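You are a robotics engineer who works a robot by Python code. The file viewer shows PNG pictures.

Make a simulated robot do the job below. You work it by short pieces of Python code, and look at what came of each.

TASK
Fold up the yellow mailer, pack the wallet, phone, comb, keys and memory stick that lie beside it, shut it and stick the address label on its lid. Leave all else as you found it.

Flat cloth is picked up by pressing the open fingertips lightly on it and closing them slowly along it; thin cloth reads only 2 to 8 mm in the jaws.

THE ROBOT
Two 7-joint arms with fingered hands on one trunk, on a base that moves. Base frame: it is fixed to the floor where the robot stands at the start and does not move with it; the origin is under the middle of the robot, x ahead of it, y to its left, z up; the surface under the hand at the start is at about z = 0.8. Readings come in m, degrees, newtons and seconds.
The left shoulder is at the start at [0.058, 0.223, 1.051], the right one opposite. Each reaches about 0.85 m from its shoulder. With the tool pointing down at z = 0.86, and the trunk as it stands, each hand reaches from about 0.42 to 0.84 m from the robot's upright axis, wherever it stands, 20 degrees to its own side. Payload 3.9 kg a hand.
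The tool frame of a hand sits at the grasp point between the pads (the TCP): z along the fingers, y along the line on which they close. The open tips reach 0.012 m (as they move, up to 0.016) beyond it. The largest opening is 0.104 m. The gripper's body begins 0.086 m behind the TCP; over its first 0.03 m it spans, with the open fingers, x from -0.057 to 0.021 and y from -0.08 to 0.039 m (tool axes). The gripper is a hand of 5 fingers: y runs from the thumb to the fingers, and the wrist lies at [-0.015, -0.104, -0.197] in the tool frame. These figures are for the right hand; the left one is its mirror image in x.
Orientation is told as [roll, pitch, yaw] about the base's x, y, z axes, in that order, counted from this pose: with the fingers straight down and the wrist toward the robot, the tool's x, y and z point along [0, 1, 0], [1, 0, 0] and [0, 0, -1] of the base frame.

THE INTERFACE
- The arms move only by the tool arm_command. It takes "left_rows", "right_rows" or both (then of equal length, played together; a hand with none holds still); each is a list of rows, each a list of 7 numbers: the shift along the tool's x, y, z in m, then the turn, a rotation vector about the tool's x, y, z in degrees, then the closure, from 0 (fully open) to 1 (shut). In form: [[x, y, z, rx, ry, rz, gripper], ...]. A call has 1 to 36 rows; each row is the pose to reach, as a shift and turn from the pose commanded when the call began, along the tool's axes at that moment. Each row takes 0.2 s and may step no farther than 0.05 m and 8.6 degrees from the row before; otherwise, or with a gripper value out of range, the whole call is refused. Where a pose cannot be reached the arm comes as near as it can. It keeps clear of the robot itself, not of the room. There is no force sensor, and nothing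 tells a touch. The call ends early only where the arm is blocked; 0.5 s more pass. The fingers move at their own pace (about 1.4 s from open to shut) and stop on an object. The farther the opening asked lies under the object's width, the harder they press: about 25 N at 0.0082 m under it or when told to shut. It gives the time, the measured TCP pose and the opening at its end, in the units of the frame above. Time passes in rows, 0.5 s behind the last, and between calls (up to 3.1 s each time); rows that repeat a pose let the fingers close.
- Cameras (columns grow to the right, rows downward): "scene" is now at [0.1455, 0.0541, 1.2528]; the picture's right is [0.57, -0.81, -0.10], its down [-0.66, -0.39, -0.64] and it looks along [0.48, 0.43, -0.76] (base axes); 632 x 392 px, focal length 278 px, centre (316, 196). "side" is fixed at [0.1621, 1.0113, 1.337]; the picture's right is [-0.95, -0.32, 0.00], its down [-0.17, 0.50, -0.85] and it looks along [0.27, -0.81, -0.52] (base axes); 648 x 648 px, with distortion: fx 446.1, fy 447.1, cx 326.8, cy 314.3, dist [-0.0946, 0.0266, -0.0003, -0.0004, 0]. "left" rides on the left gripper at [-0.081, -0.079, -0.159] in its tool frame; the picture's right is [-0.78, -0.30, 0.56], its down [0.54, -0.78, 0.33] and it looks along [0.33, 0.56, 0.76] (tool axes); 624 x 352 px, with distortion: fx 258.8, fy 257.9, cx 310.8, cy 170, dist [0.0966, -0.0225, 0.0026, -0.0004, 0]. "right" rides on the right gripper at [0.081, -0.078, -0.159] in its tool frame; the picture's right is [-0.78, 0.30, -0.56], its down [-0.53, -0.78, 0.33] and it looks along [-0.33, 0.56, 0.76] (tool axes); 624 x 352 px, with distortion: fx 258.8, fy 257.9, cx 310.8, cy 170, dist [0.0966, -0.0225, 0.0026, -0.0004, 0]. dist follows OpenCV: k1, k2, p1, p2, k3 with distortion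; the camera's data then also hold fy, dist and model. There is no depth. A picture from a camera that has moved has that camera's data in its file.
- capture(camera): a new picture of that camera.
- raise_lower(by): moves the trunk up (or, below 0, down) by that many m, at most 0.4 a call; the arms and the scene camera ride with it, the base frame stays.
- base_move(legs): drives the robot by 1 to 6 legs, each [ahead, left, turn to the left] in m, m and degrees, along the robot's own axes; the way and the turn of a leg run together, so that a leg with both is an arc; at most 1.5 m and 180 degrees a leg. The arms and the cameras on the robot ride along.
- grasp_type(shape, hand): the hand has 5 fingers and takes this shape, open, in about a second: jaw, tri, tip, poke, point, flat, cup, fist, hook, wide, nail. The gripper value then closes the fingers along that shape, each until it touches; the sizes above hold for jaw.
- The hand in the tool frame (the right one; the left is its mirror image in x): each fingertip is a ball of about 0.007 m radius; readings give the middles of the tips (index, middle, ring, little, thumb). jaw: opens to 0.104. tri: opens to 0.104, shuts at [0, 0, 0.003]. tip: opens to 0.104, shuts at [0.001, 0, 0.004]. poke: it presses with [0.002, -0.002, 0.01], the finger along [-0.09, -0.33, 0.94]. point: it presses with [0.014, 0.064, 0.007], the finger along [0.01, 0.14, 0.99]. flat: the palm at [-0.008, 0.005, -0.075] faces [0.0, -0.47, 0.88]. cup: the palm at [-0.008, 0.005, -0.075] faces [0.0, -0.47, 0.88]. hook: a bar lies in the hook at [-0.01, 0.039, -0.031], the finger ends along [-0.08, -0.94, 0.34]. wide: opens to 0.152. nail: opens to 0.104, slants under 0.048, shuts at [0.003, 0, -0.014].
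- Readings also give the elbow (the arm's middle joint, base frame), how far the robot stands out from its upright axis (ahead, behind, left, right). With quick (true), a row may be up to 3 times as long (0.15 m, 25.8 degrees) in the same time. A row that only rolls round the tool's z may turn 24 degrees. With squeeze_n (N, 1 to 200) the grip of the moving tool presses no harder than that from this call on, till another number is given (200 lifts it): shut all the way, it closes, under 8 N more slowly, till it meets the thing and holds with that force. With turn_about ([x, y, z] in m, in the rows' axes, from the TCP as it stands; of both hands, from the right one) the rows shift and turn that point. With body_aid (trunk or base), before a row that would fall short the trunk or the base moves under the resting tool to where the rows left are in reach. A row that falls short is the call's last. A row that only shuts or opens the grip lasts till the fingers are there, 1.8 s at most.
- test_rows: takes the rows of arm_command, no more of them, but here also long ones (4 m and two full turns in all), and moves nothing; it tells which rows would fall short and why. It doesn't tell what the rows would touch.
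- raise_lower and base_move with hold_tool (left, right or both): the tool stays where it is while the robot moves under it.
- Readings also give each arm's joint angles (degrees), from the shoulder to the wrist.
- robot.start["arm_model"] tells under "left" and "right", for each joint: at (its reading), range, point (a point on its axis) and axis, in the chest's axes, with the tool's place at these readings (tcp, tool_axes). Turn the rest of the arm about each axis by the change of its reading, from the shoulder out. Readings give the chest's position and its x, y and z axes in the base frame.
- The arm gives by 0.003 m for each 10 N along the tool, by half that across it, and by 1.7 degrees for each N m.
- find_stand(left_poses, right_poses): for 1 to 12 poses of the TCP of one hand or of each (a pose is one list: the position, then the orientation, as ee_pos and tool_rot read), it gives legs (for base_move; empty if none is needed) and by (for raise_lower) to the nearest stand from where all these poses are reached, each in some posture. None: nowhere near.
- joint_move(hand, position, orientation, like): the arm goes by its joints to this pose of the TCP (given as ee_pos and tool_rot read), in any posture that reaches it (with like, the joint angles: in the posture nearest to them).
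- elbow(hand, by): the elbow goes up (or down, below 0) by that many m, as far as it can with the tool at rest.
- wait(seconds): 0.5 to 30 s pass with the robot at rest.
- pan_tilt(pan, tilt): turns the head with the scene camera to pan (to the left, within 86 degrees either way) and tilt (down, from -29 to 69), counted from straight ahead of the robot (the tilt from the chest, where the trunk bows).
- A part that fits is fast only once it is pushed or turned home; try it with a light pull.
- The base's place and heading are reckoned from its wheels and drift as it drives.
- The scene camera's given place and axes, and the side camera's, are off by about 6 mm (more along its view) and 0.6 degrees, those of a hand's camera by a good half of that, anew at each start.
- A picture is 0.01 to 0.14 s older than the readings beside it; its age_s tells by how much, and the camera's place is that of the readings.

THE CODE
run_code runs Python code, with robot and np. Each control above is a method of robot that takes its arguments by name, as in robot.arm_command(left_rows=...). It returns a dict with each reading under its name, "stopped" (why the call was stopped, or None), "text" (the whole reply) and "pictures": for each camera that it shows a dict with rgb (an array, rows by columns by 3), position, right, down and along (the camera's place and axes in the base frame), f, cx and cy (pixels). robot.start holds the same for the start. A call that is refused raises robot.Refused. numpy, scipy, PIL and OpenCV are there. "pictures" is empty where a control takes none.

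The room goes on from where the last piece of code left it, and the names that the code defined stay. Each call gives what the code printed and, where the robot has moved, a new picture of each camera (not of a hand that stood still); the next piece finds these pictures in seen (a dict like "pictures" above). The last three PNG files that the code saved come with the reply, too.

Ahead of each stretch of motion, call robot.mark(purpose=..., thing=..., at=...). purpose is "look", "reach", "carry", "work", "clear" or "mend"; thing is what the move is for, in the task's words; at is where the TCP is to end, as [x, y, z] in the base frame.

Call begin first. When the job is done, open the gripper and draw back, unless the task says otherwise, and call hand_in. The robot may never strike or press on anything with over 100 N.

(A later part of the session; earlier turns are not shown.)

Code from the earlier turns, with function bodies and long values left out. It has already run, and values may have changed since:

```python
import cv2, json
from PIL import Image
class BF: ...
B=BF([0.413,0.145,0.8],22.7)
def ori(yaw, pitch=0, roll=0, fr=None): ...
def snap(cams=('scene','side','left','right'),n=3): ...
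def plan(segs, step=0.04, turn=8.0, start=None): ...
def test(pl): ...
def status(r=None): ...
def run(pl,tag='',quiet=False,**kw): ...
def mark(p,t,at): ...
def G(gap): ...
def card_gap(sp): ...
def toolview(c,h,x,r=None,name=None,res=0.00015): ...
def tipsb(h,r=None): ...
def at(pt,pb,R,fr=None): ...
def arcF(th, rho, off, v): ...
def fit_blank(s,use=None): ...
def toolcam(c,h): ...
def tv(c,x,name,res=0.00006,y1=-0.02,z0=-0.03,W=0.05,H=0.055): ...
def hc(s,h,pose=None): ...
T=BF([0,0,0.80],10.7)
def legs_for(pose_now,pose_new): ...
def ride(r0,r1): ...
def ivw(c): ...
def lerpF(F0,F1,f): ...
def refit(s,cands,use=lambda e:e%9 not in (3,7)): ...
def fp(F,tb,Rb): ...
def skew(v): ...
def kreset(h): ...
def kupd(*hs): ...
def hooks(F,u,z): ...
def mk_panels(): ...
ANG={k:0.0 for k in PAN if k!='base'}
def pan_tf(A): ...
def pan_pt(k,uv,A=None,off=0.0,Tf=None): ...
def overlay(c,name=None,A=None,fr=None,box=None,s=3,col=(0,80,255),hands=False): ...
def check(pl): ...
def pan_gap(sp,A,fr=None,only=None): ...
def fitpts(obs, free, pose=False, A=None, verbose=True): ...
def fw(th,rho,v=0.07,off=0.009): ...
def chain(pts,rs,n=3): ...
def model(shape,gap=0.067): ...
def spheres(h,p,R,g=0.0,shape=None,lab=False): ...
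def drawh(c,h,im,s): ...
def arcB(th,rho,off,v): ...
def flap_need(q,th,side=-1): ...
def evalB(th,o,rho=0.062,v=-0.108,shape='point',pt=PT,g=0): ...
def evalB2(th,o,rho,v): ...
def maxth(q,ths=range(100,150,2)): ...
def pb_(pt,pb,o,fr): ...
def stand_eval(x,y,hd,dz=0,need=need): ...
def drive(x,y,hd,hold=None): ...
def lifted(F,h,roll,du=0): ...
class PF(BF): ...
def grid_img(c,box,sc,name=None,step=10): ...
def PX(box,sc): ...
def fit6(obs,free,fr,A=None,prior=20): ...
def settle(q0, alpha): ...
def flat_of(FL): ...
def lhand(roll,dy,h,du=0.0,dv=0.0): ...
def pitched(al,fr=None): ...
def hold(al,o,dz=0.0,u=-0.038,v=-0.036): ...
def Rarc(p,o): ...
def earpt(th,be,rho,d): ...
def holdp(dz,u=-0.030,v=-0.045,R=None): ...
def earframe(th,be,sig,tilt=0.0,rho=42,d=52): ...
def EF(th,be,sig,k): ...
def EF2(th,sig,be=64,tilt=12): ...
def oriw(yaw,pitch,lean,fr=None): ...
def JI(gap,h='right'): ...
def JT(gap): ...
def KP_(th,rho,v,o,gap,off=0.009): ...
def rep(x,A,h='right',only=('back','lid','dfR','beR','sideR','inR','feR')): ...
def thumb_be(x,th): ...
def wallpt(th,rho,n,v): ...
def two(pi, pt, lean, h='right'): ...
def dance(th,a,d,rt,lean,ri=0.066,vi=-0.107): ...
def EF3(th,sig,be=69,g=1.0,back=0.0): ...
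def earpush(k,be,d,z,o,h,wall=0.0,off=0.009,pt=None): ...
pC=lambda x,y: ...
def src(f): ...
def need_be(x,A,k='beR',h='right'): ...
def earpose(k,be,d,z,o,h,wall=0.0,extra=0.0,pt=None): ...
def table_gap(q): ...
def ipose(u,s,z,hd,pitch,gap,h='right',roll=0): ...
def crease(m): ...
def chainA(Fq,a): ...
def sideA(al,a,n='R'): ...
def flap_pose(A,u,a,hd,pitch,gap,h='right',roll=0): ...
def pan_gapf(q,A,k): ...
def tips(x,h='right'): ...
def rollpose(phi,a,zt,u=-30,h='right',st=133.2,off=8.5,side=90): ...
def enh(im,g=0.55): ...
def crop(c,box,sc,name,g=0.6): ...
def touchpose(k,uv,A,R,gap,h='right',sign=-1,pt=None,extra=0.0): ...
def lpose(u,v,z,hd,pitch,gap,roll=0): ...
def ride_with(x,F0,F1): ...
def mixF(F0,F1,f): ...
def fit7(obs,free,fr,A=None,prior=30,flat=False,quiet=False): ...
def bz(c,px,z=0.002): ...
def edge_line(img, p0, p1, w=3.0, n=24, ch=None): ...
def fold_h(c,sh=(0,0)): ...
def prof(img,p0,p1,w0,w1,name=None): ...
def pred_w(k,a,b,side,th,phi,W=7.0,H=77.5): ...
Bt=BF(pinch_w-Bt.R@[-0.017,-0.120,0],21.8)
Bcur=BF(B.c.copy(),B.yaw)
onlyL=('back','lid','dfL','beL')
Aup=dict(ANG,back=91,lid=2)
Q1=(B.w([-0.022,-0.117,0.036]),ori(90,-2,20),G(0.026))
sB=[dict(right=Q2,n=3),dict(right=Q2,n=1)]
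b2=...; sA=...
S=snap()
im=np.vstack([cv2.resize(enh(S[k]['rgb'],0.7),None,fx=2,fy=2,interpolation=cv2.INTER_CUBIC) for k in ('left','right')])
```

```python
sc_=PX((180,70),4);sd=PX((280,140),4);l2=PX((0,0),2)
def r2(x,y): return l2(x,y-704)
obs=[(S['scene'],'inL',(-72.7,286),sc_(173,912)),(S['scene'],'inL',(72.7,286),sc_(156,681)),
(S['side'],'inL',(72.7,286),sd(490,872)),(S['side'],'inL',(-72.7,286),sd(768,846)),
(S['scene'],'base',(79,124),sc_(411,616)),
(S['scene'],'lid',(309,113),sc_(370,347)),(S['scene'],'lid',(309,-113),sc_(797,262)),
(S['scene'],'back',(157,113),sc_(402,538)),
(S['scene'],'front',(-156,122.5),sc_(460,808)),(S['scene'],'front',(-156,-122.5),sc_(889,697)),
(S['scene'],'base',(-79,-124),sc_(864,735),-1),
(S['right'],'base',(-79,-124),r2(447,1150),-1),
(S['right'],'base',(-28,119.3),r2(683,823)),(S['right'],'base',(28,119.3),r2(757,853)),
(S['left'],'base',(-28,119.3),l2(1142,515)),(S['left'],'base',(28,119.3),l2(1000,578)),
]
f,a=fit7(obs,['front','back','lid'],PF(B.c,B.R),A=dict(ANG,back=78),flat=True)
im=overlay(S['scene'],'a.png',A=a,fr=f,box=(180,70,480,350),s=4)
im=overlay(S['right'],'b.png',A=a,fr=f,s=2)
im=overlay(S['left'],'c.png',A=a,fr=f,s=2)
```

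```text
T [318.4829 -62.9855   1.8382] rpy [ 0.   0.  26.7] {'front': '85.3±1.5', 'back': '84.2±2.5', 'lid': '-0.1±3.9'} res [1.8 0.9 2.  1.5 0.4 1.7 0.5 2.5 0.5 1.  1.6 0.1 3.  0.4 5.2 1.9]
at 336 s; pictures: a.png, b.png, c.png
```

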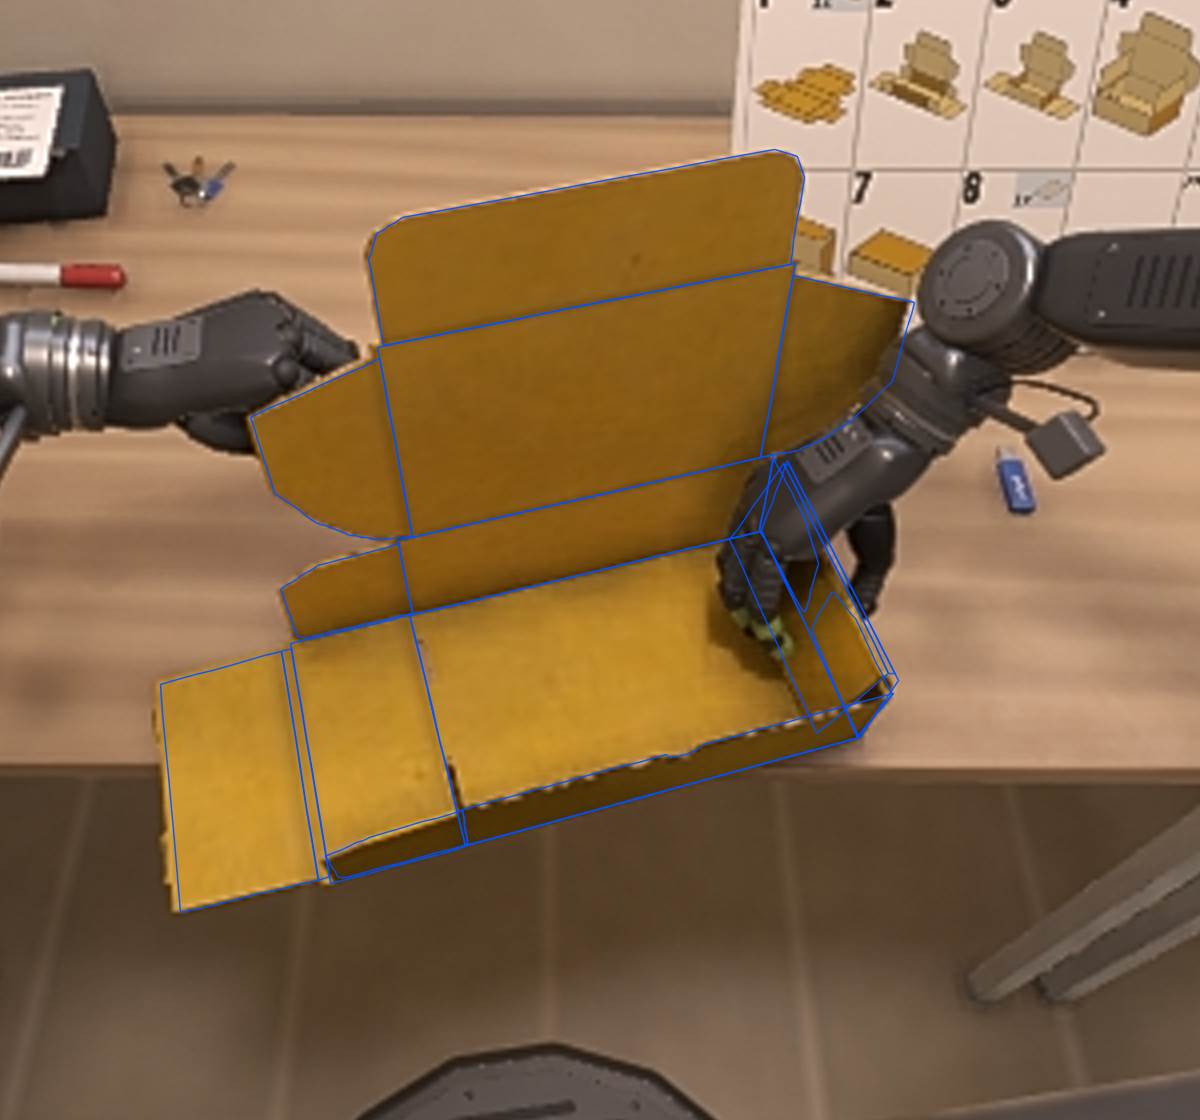

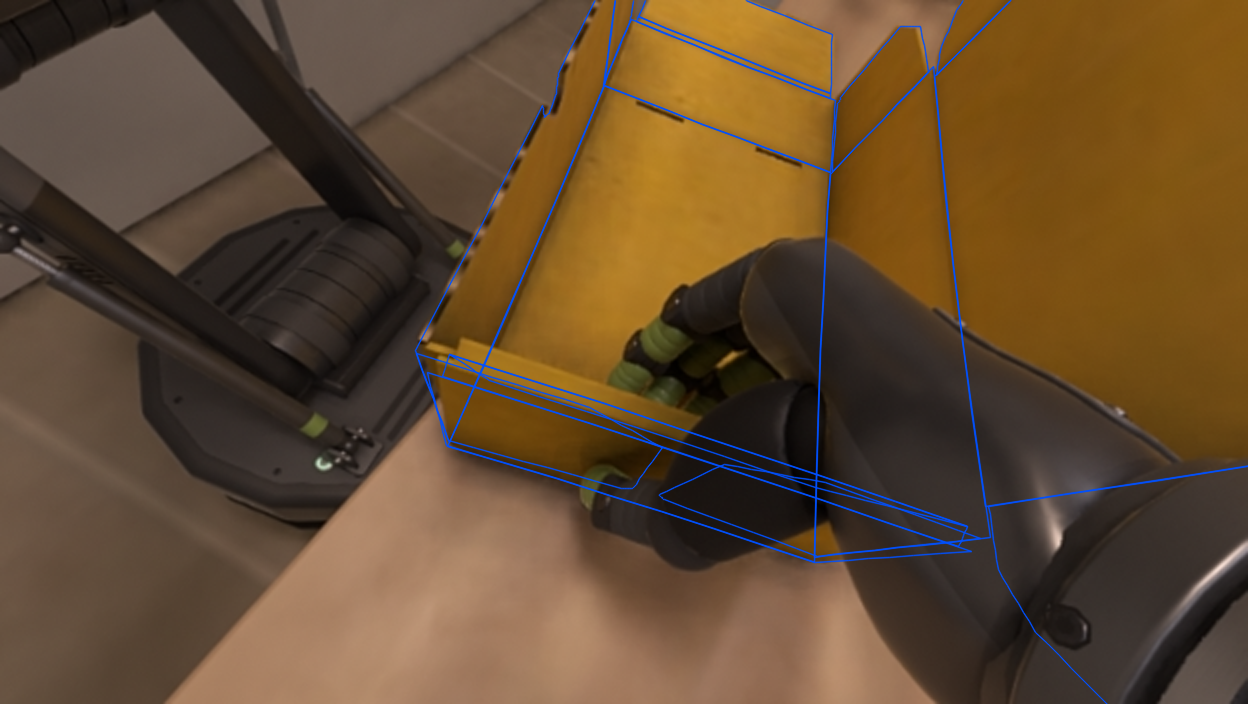

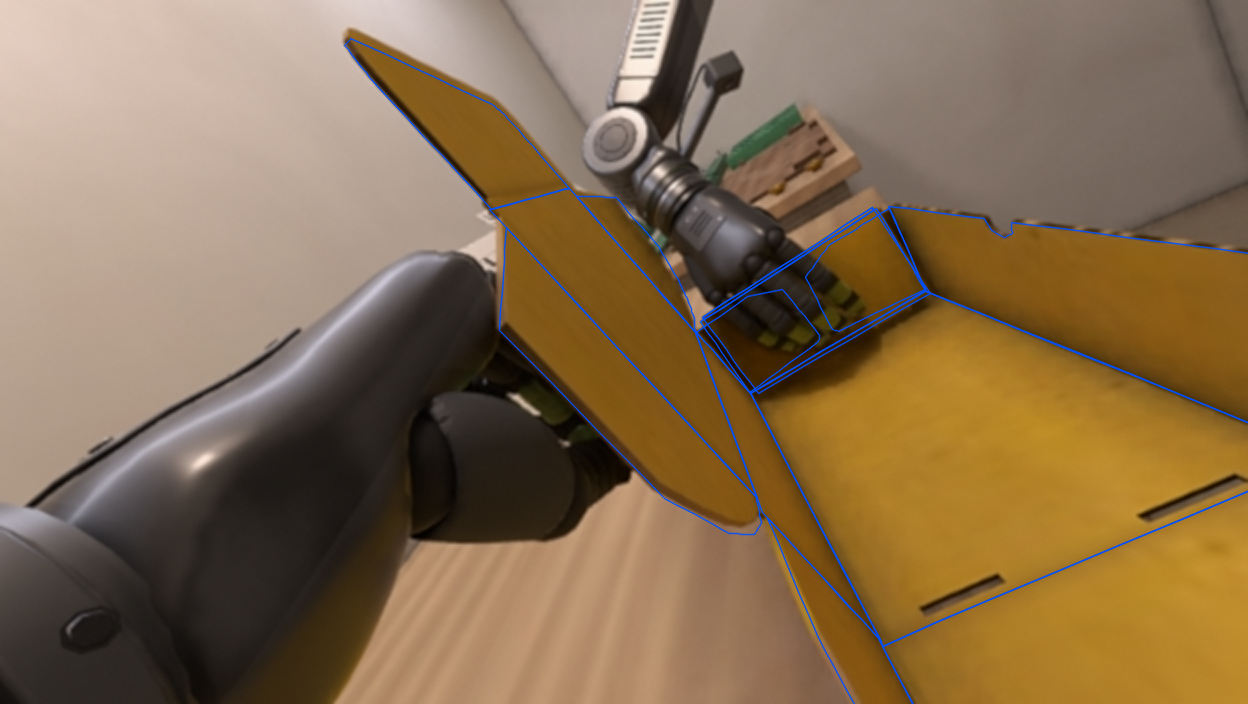

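```python
B.set(f.c*np.array([1,1,0])+np.array([0,0,B.c[2]]),26.7) if False else None
print(B.c,f.c)
S6=snap(('left','right'),6)
crop(S6['left'],(340,90,490,210),8,'a.png',0.6)
crop(S6['left'],(440,220,624,330),7,'b.png',0.8)
crop(S6['right'],(200,140,360,260),8,'c.png',0.7)
```

```text
[0.3341 0.0074 0.8005] [ 0.3246 -0.0028  0.8023]
at 344 s; pictures: a.png, b.png, c.png
```

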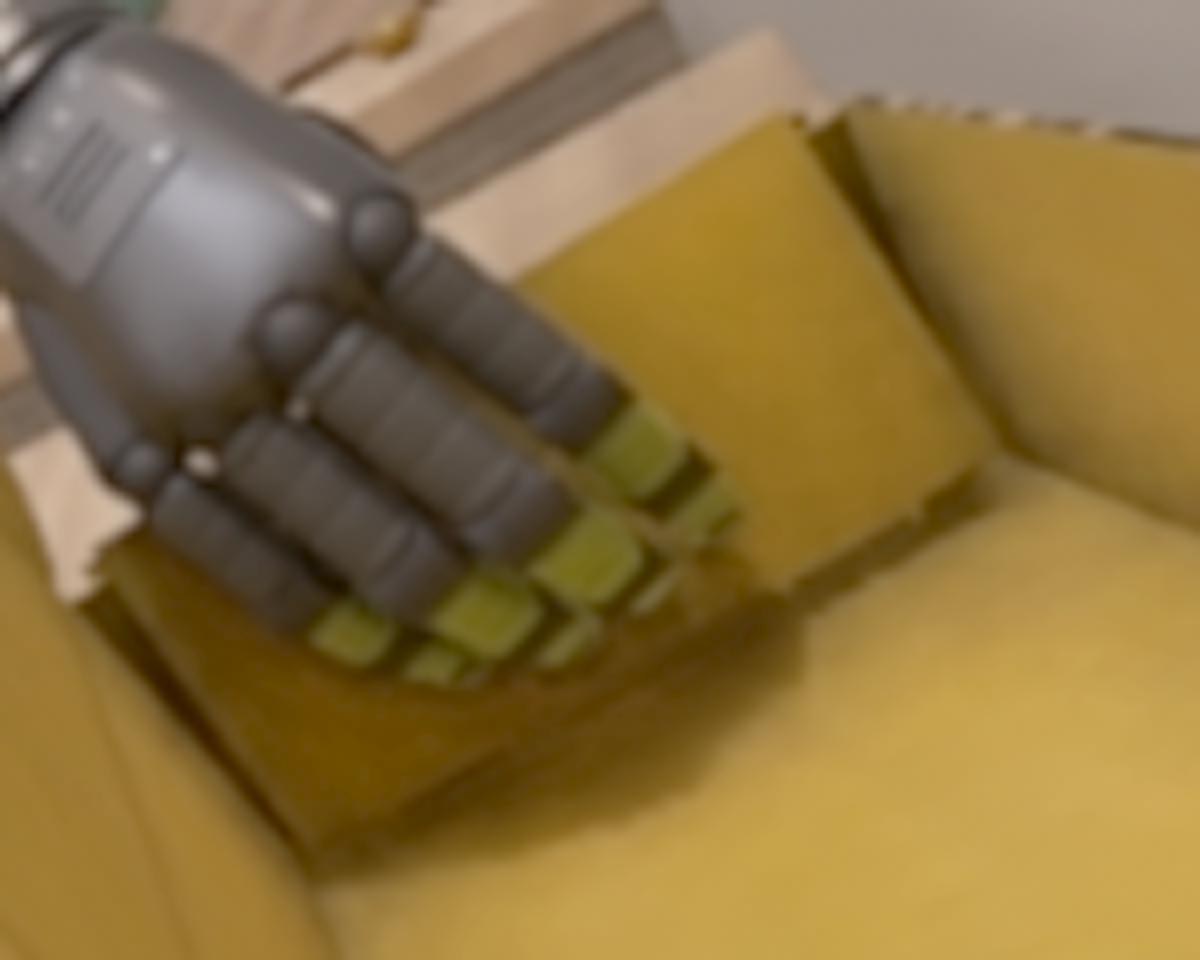

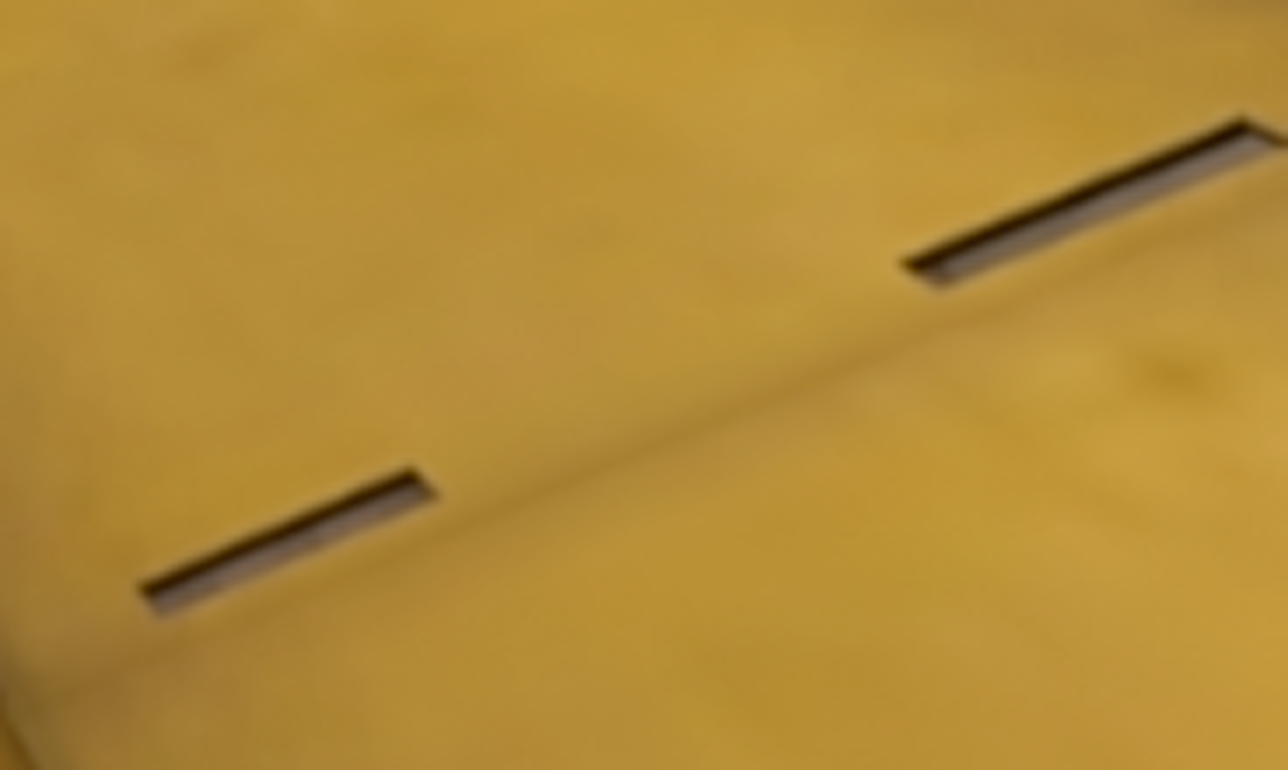

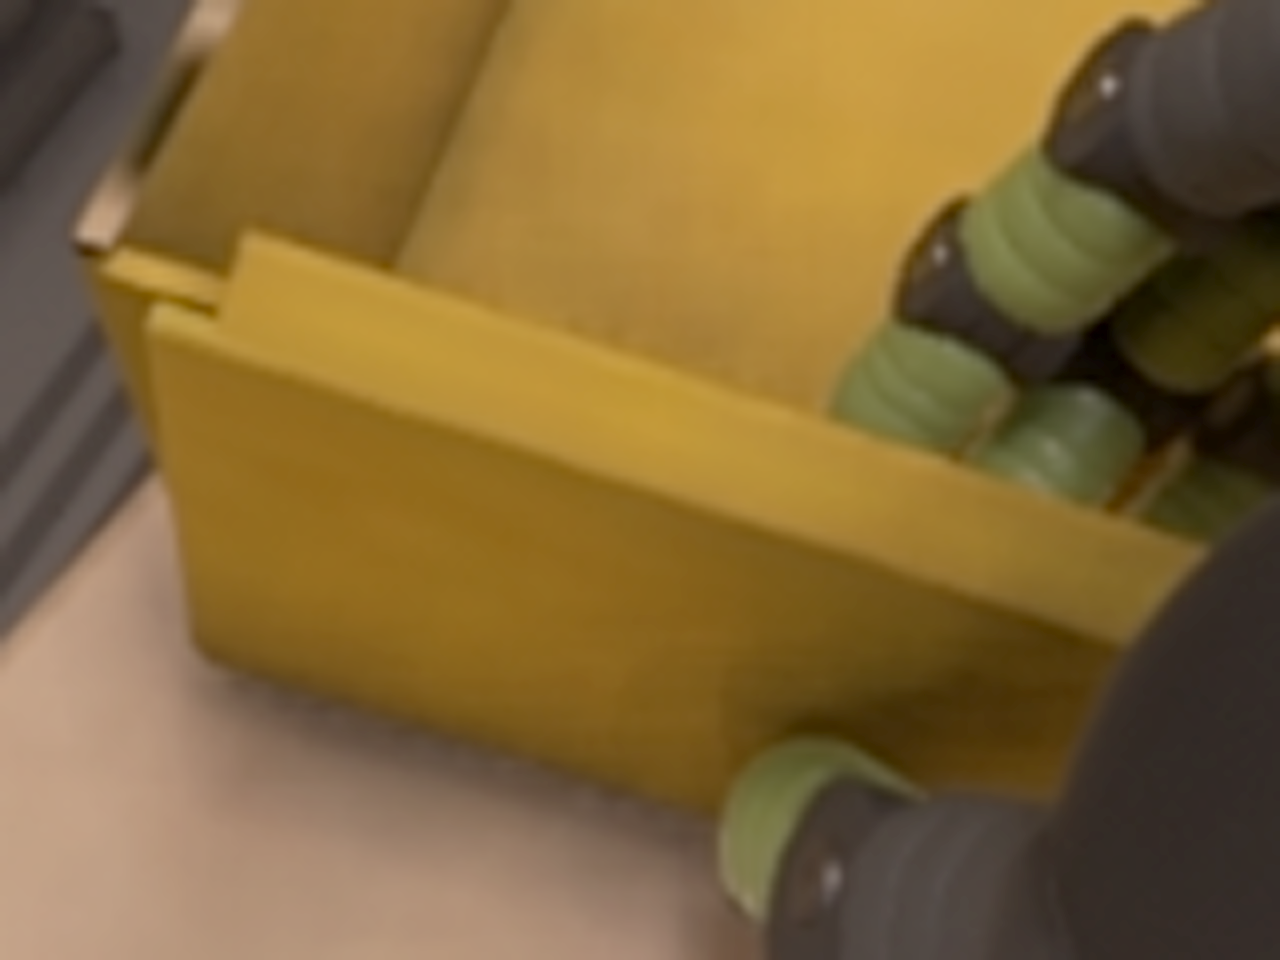

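```python
B.set([f.c[0],f.c[1],T.c[2]],26.7)
ANG.update(front=85.3,back=84.2,lid=0,sideR=89,stripR=62,inR=118)
status()
for roll in (20,12,5):
  for pitch in (-2,-10):
    for z in (34,26,20):
        R=ori(90,pitch,roll);x=(B.w(np.array([-22,-120.5,z])/1000),R,G(0.010))
        print(roll,pitch,z,rep(x,ANG,only=('back','lid','dfR','stripR','sideR','inR')))
```

```text
left box [111.6 134.8 136. ] err mm [-0.2  2.2  1.5] rot err 1.2 gap 0.0001 q [38.8, 29.4, -43.0, 75.6, 119.8, -64.3, -79.4]
  right box [ -19.4 -109.6   37.9] err mm [-0.5  0.2  1.9] rot err 0.2 gap 0.0256 q [79.0, 46.4, -115.5, 81.1, 133.7, -58.9, -74.9]
20 -2 34 low 17 fing | back 30fi lid 29fi dfR -3wr sideR 0th stripR 7pa inR 2fi
20 -2 26 low 9 fing | back 28fi lid 28fi dfR -5wr sideR 0th stripR 0pa inR 0pa
20 -2 20 low 3 fing | back 27fi lid 28fi dfR -5wr sideR 0th stripR -5pa inR -5pa
20 -10 34 low 15 fing | back 29fi lid 28fi dfR -12wr sideR 0th stripR 4th inR 0fi
20 -10 26 low 7 fing | back 28fi lid 28fi dfR -18wr sideR 0th stripR 1th inR 0fi
20 -10 20 low 1 fing | back 27fi lid 28fi dfR -21wr sideR -2th stripR -2th inR -1pa
12 -2 34 low 20 fing | back 41fi lid 39fi dfR 17wr sideR 0th stripR 10th inR 2fi
12 -2 26 low 12 fing | back 39fi lid 38fi dfR 14wr sideR 0th stripR 8pa inR 2fi
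12 -2 20 low 6 fing | back 37fi lid 37fi dfR 13wr sideR 0th stripR 2pa inR 2fi
12 -10 34 low 18 fing | back 40fi lid 38fi dfR 12wr sideR 0th stripR 4th inR 1fi
12 -10 26 low 10 fing | back 38fi lid 37fi dfR 7wr sideR 0th stripR 2th inR 1fi
12 -10 20 low 4 fing | back 37fi lid 37fi dfR 5wr sideR -1th stripR -1th inR 0fi
5 -2 34 low 21 fing | back 49fi lid 48fi dfR 37wr sideR 0th stripR 10th inR 2fi
5 -2 26 low 13 fing | back 48fi lid 47fi dfR 34wr sideR 0th stripR 9th inR 2fi
5 -2 20 low 7 fing | back 47fi lid 47fi dfR 33wr sideR 0th stripR 6th inR 2fi
5 -10 34 low 20 fing | back 49fi lid 48fi dfR 34wr sideR 0th stripR 4th inR 1fi
5 -10 26 low 12 fing | back 47fi lid 47fi dfR 30wr sideR 0th stripR 2th inR 1fi
5 -10 20 low 6 fing | back 47fi lid 46fi dfR 28wr sideR 0th stripR 0th inR 1fi
at 344 s; pictures: none, as the robot has not moved
```

```python
R=ori(88.5,3,20)
def P(z,g=1.0,v=-118): return (B.w(np.array([-20,v,z])/1000),R,g)
pl=plan([dict(right=P(34,G(0.010)),n=4),dict(right=P(33),n=3),dict(right=P(19),n=5),dict(right=P(19),n=1)])
print(rep(P(24,G(0.01)),ANG,only=('back','lid','dfR','stripR','sideR','inR')))
t=test(pl)
if 'short' not in t['text']:
    mark('work','right inner flap of the mailer',P(22)[0])
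    run(pl,squeeze_n=8)
    S=snap(n=4)
    crop(S['left'],(340,90,490,210),8,'a.png',0.6)
    crop(S['right'],(180,130,380,280),6,'b.png',0.7)
    crop(S['scene'],(180,70,480,350),4,'c.png',0.8)
```

```text
low 8 fing | back 26fi lid 25fi dfR 2fl sideR -3th stripR -4pa inR -4pa
TEST 13 every row is in reach
right fingertips at the last pose, as now bent (base frame): [[0.345, -0.102, 0.82], [0.359, -0.095, 0.814], [0.374, -0.088, 0.812], [0.39, -0.079, 0.818], [0.368, -0.137, 0.816]]
t 349.5 rows 13
  left box [111.2 134.6 136.4] err mm [-0.7  2.   1.9] rot err 1.1 gap 0.0001 q [38.9, 29.3, -43.0, 75.3, 119.8, -64.5, -79.4]
  right box [ -17.5 -117.9   23.7] err mm [2.5 0.1 4.7] rot err 0.7 gap 0.0169 q [73.9, 45.6, -111.4, 74.5, 137.2, -63.8, -85.5]
at 358 s; pictures: scene, right, side, a.png, b.png, c.png
```

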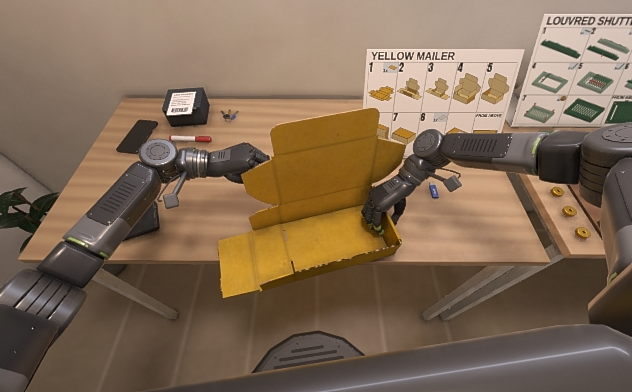

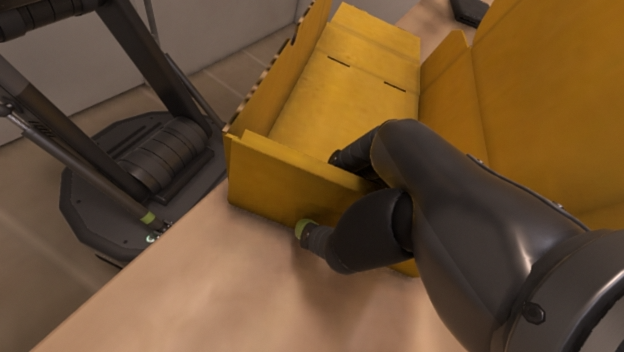

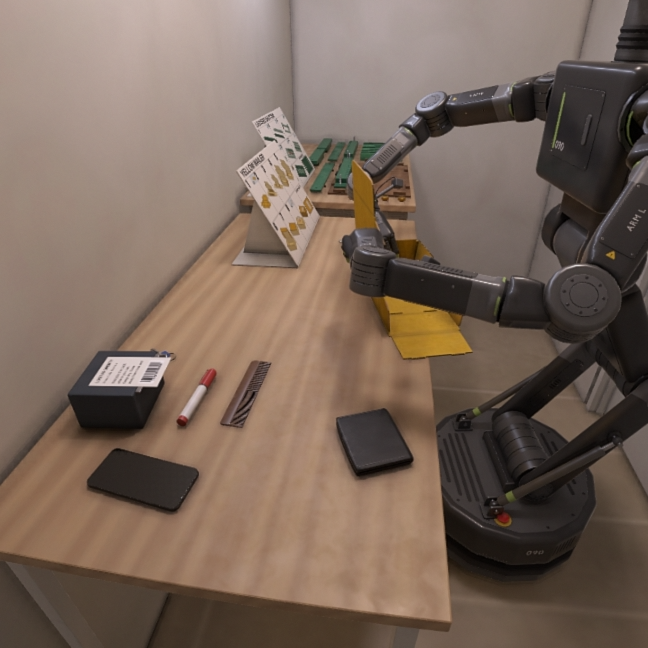

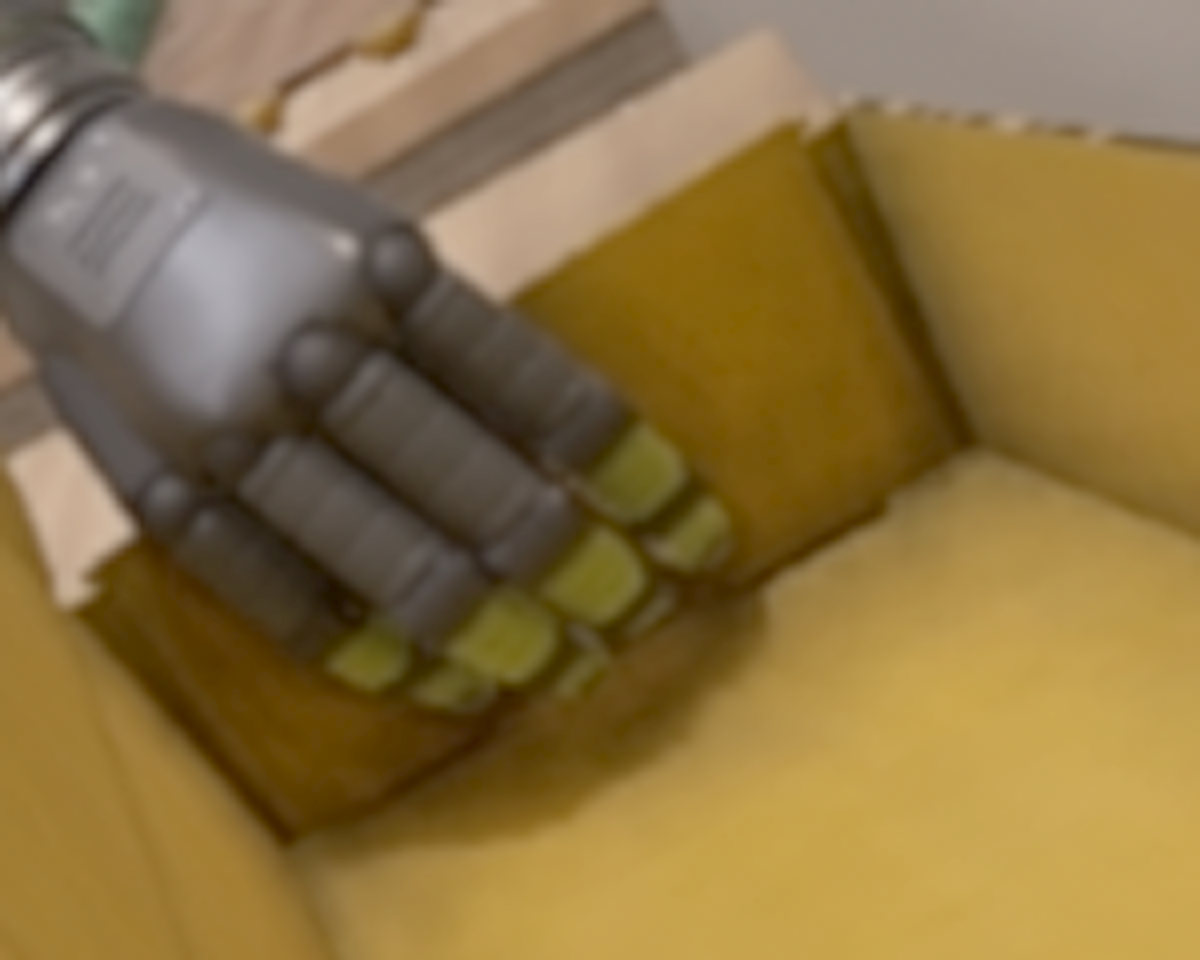

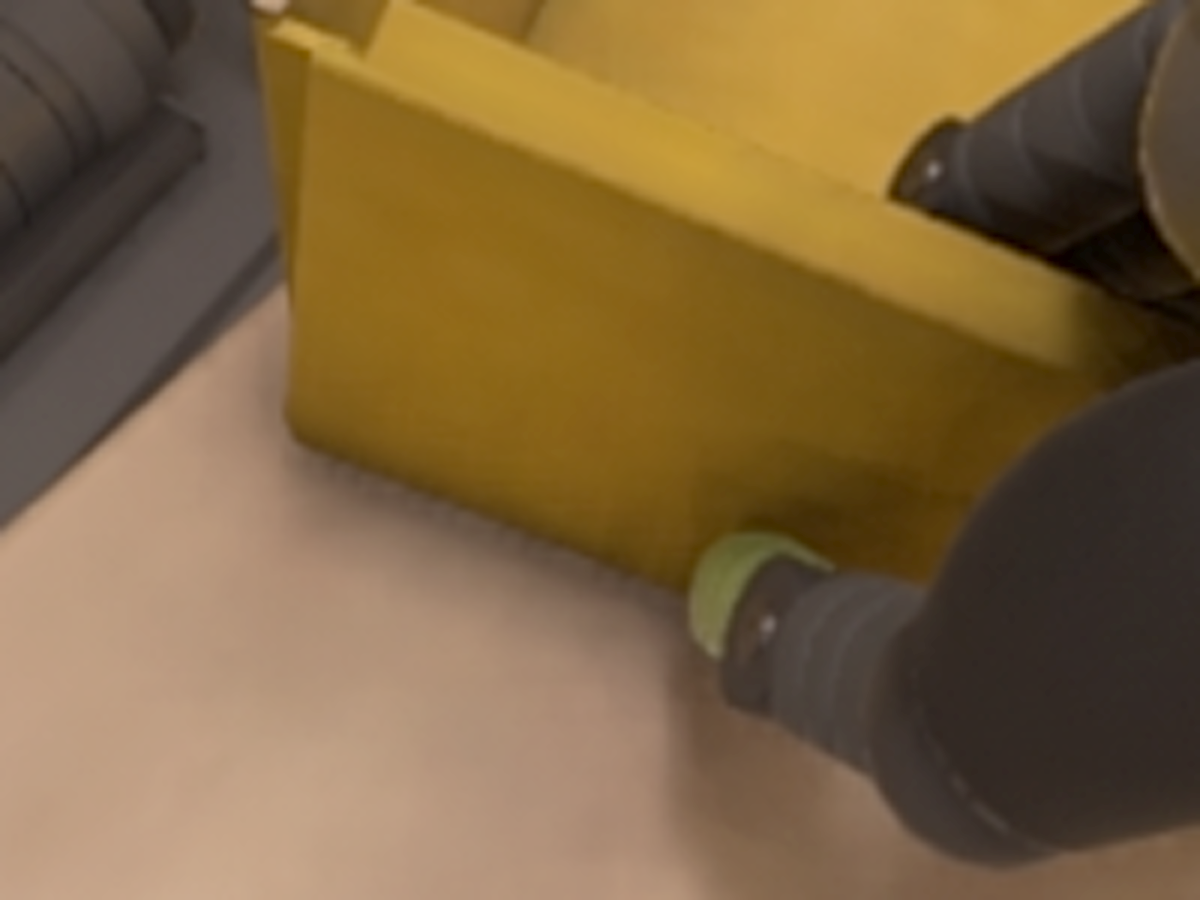

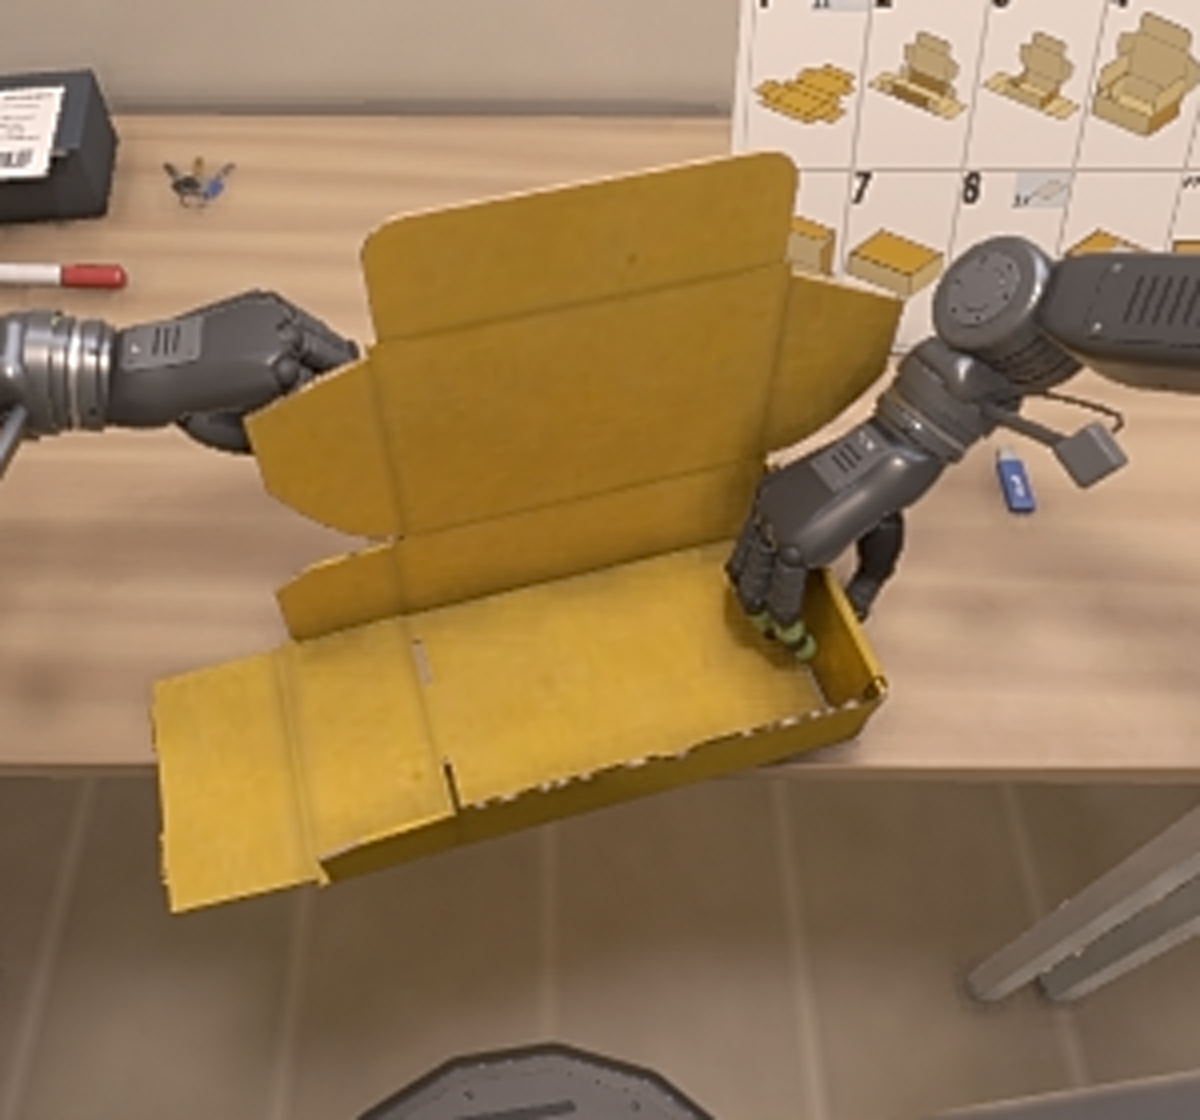

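```python
S_a=S
pl=plan([dict(right=P(14),n=3)])
t=test(pl)
if 'short' not in t['text']:
    run(pl)
    S=snap(n=4)
    crop(S['left'],(340,90,490,210),8,'a.png',0.6)
    crop(S['right'],(180,110,380,260),6,'b.png',0.7)
    d=np.abs(S['left']['rgb'].astype(int)-S_a['left']['rgb'].astype(int)).sum(2)
    Image.fromarray(cv2.resize(np.clip(d[90:210,340:490]*5,0,255).astype(np.uint8),None,fx=8,fy=8,interpolation=cv2.INTER_CUBIC)).save('c.png')
```

```text
TEST 3 every row is in reach
right fingertips at the last pose, as now bent (base frame): [[0.351, -0.112, 0.815], [0.364, -0.104, 0.809], [0.375, -0.089, 0.808], [0.396, -0.09, 0.812], [0.363, -0.128, 0.813]]
t 361.7 rows 3
  left box [110.1 134.7 137.8] err mm [-1.7  2.1  3.3] rot err 1.1 gap 0.0001 q [38.9, 29.3, -43.0, 75.4, 119.8, -64.5, -79.4]
  right box [ -16.1 -116.3   22.3] err mm [3.9 1.7 8.3] rot err 1.4 gap 0.0111 q [74.6, 45.4, -112.9, 74.4, 138.3, -62.9, -86.8]
at 371 s; pictures: scene, side, a.png, b.png, c.png
```

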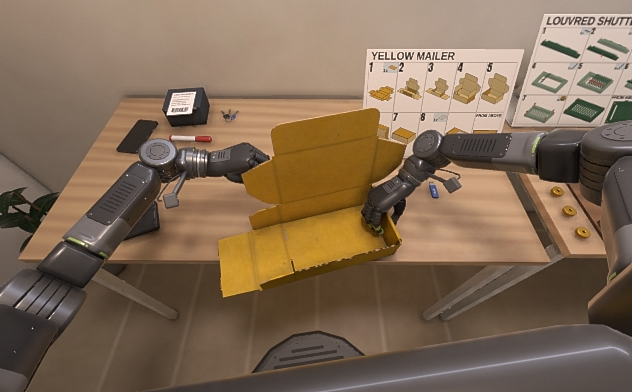

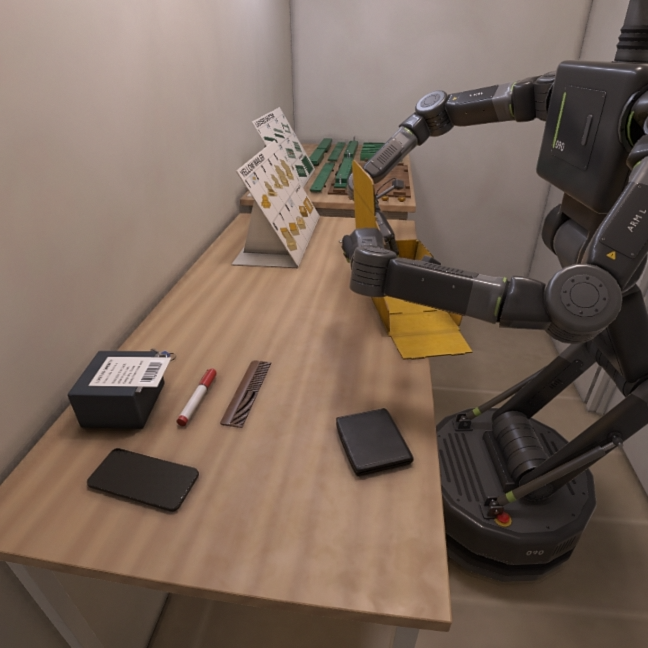

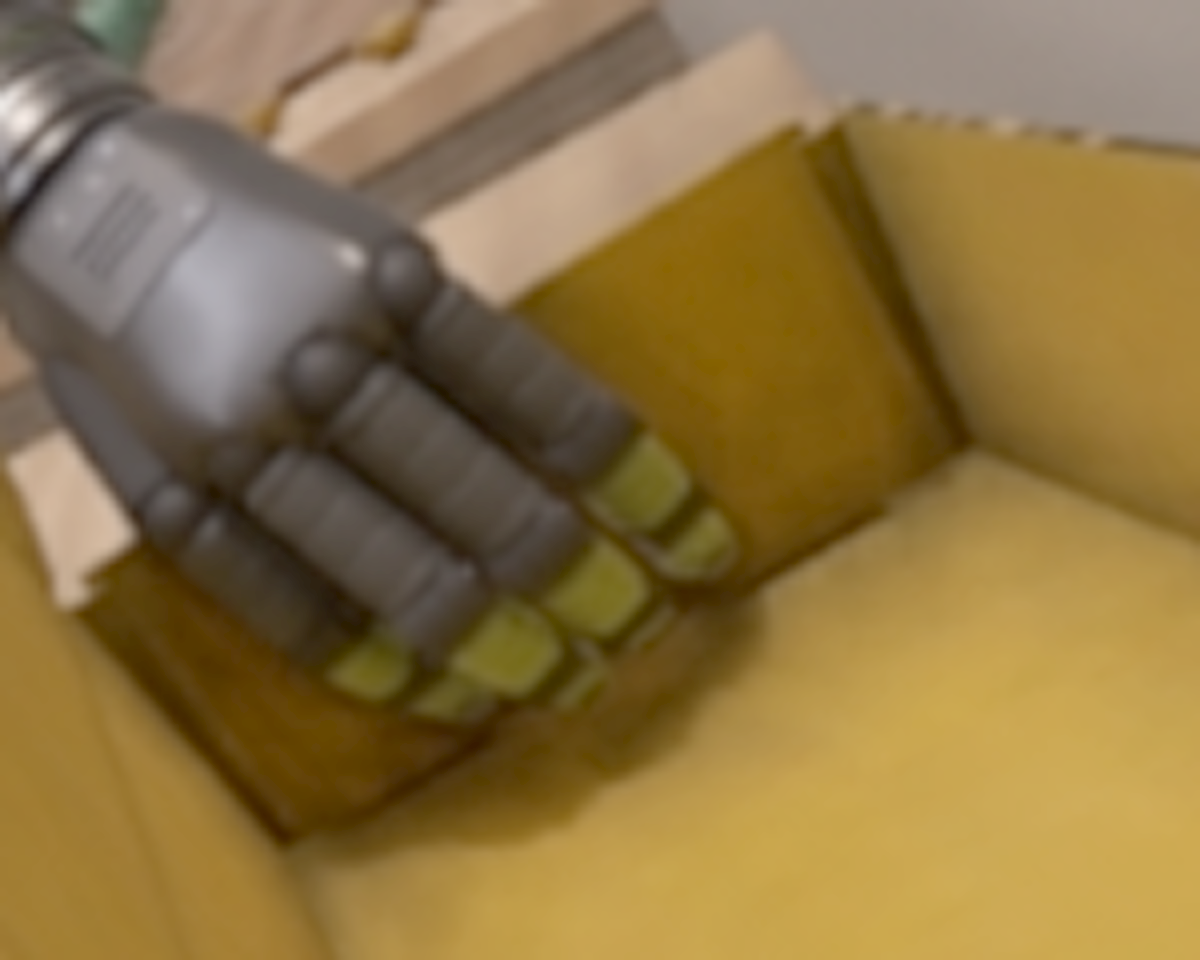

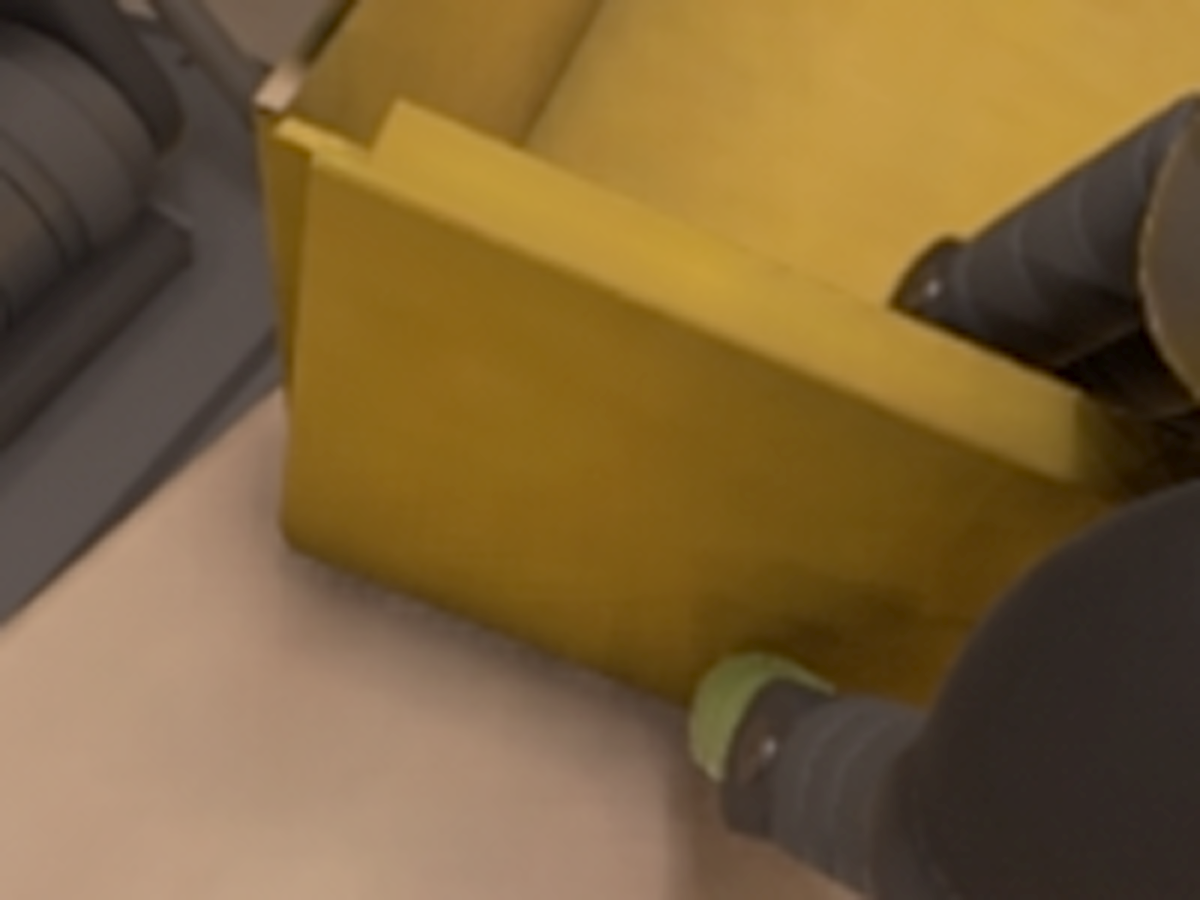

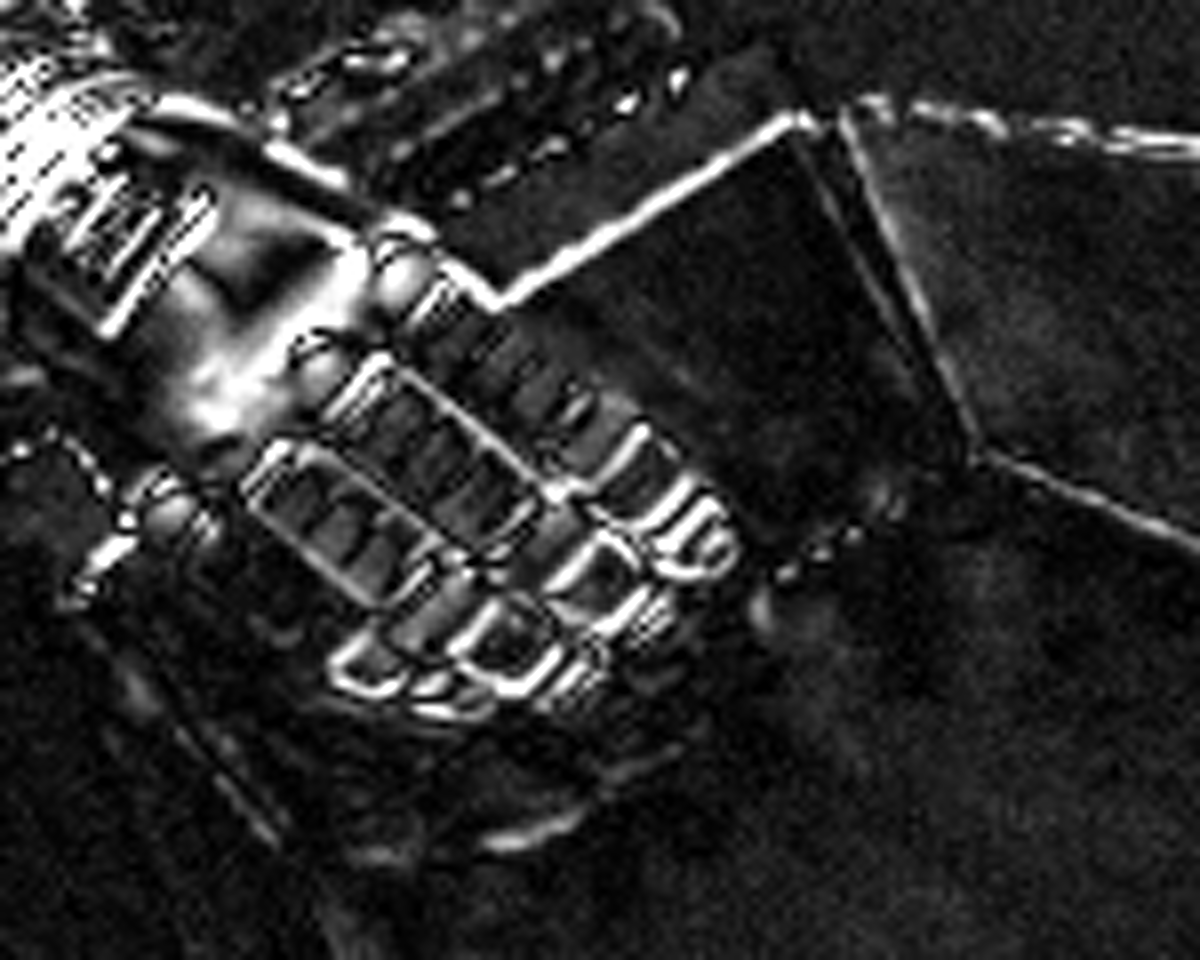

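```python
S_b=S
pl=plan([dict(right=P(9),n=3)])
t=test(pl)
if 'short' not in t['text']:
    run(pl)
    S=snap(n=4)
    def big(c,box,sc,g=0.6): return enh(cv2.resize(c['rgb'][box[1]:box[3],box[0]:box[2]],None,fx=sc,fy=sc,interpolation=cv2.INTER_CUBIC),g)
    Image.fromarray(np.vstack([np.hstack([big(s['left'],(420,92,470,162),8) for s in (S6,S_a,S_b,S)]),np.hstack([big(s['left'],(340,145,390,205),8,0.45) for s in (S6,S_a,S_b,S)])])).save('a.png')
    crop(S['right'],(180,110,380,260),6,'b.png',0.7)
```

```text
TEST 3 every row is in reach
right fingertips at the last pose, as now bent (base frame): [[0.35, -0.112, 0.811], [0.364, -0.104, 0.804], [0.375, -0.089, 0.803], [0.395, -0.089, 0.808], [0.363, -0.128, 0.808]]
t 374.1 rows 3
  left box [109.9 135.  138. ] err mm [-1.9  2.4  3.5] rot err 1.0 gap 0.0001 q [38.9, 29.3, -43.0, 75.4, 119.8, -64.4, -79.4]
  right box [ -16.9 -117.5   18.8] err mm [3.1 0.5 9.8] rot err 2.2 gap 0.0113 q [74.1, 45.4, -112.6, 74.2, 137.9, -62.3, -87.4]
at 383 s; pictures: scene, side, a.png, b.png
```

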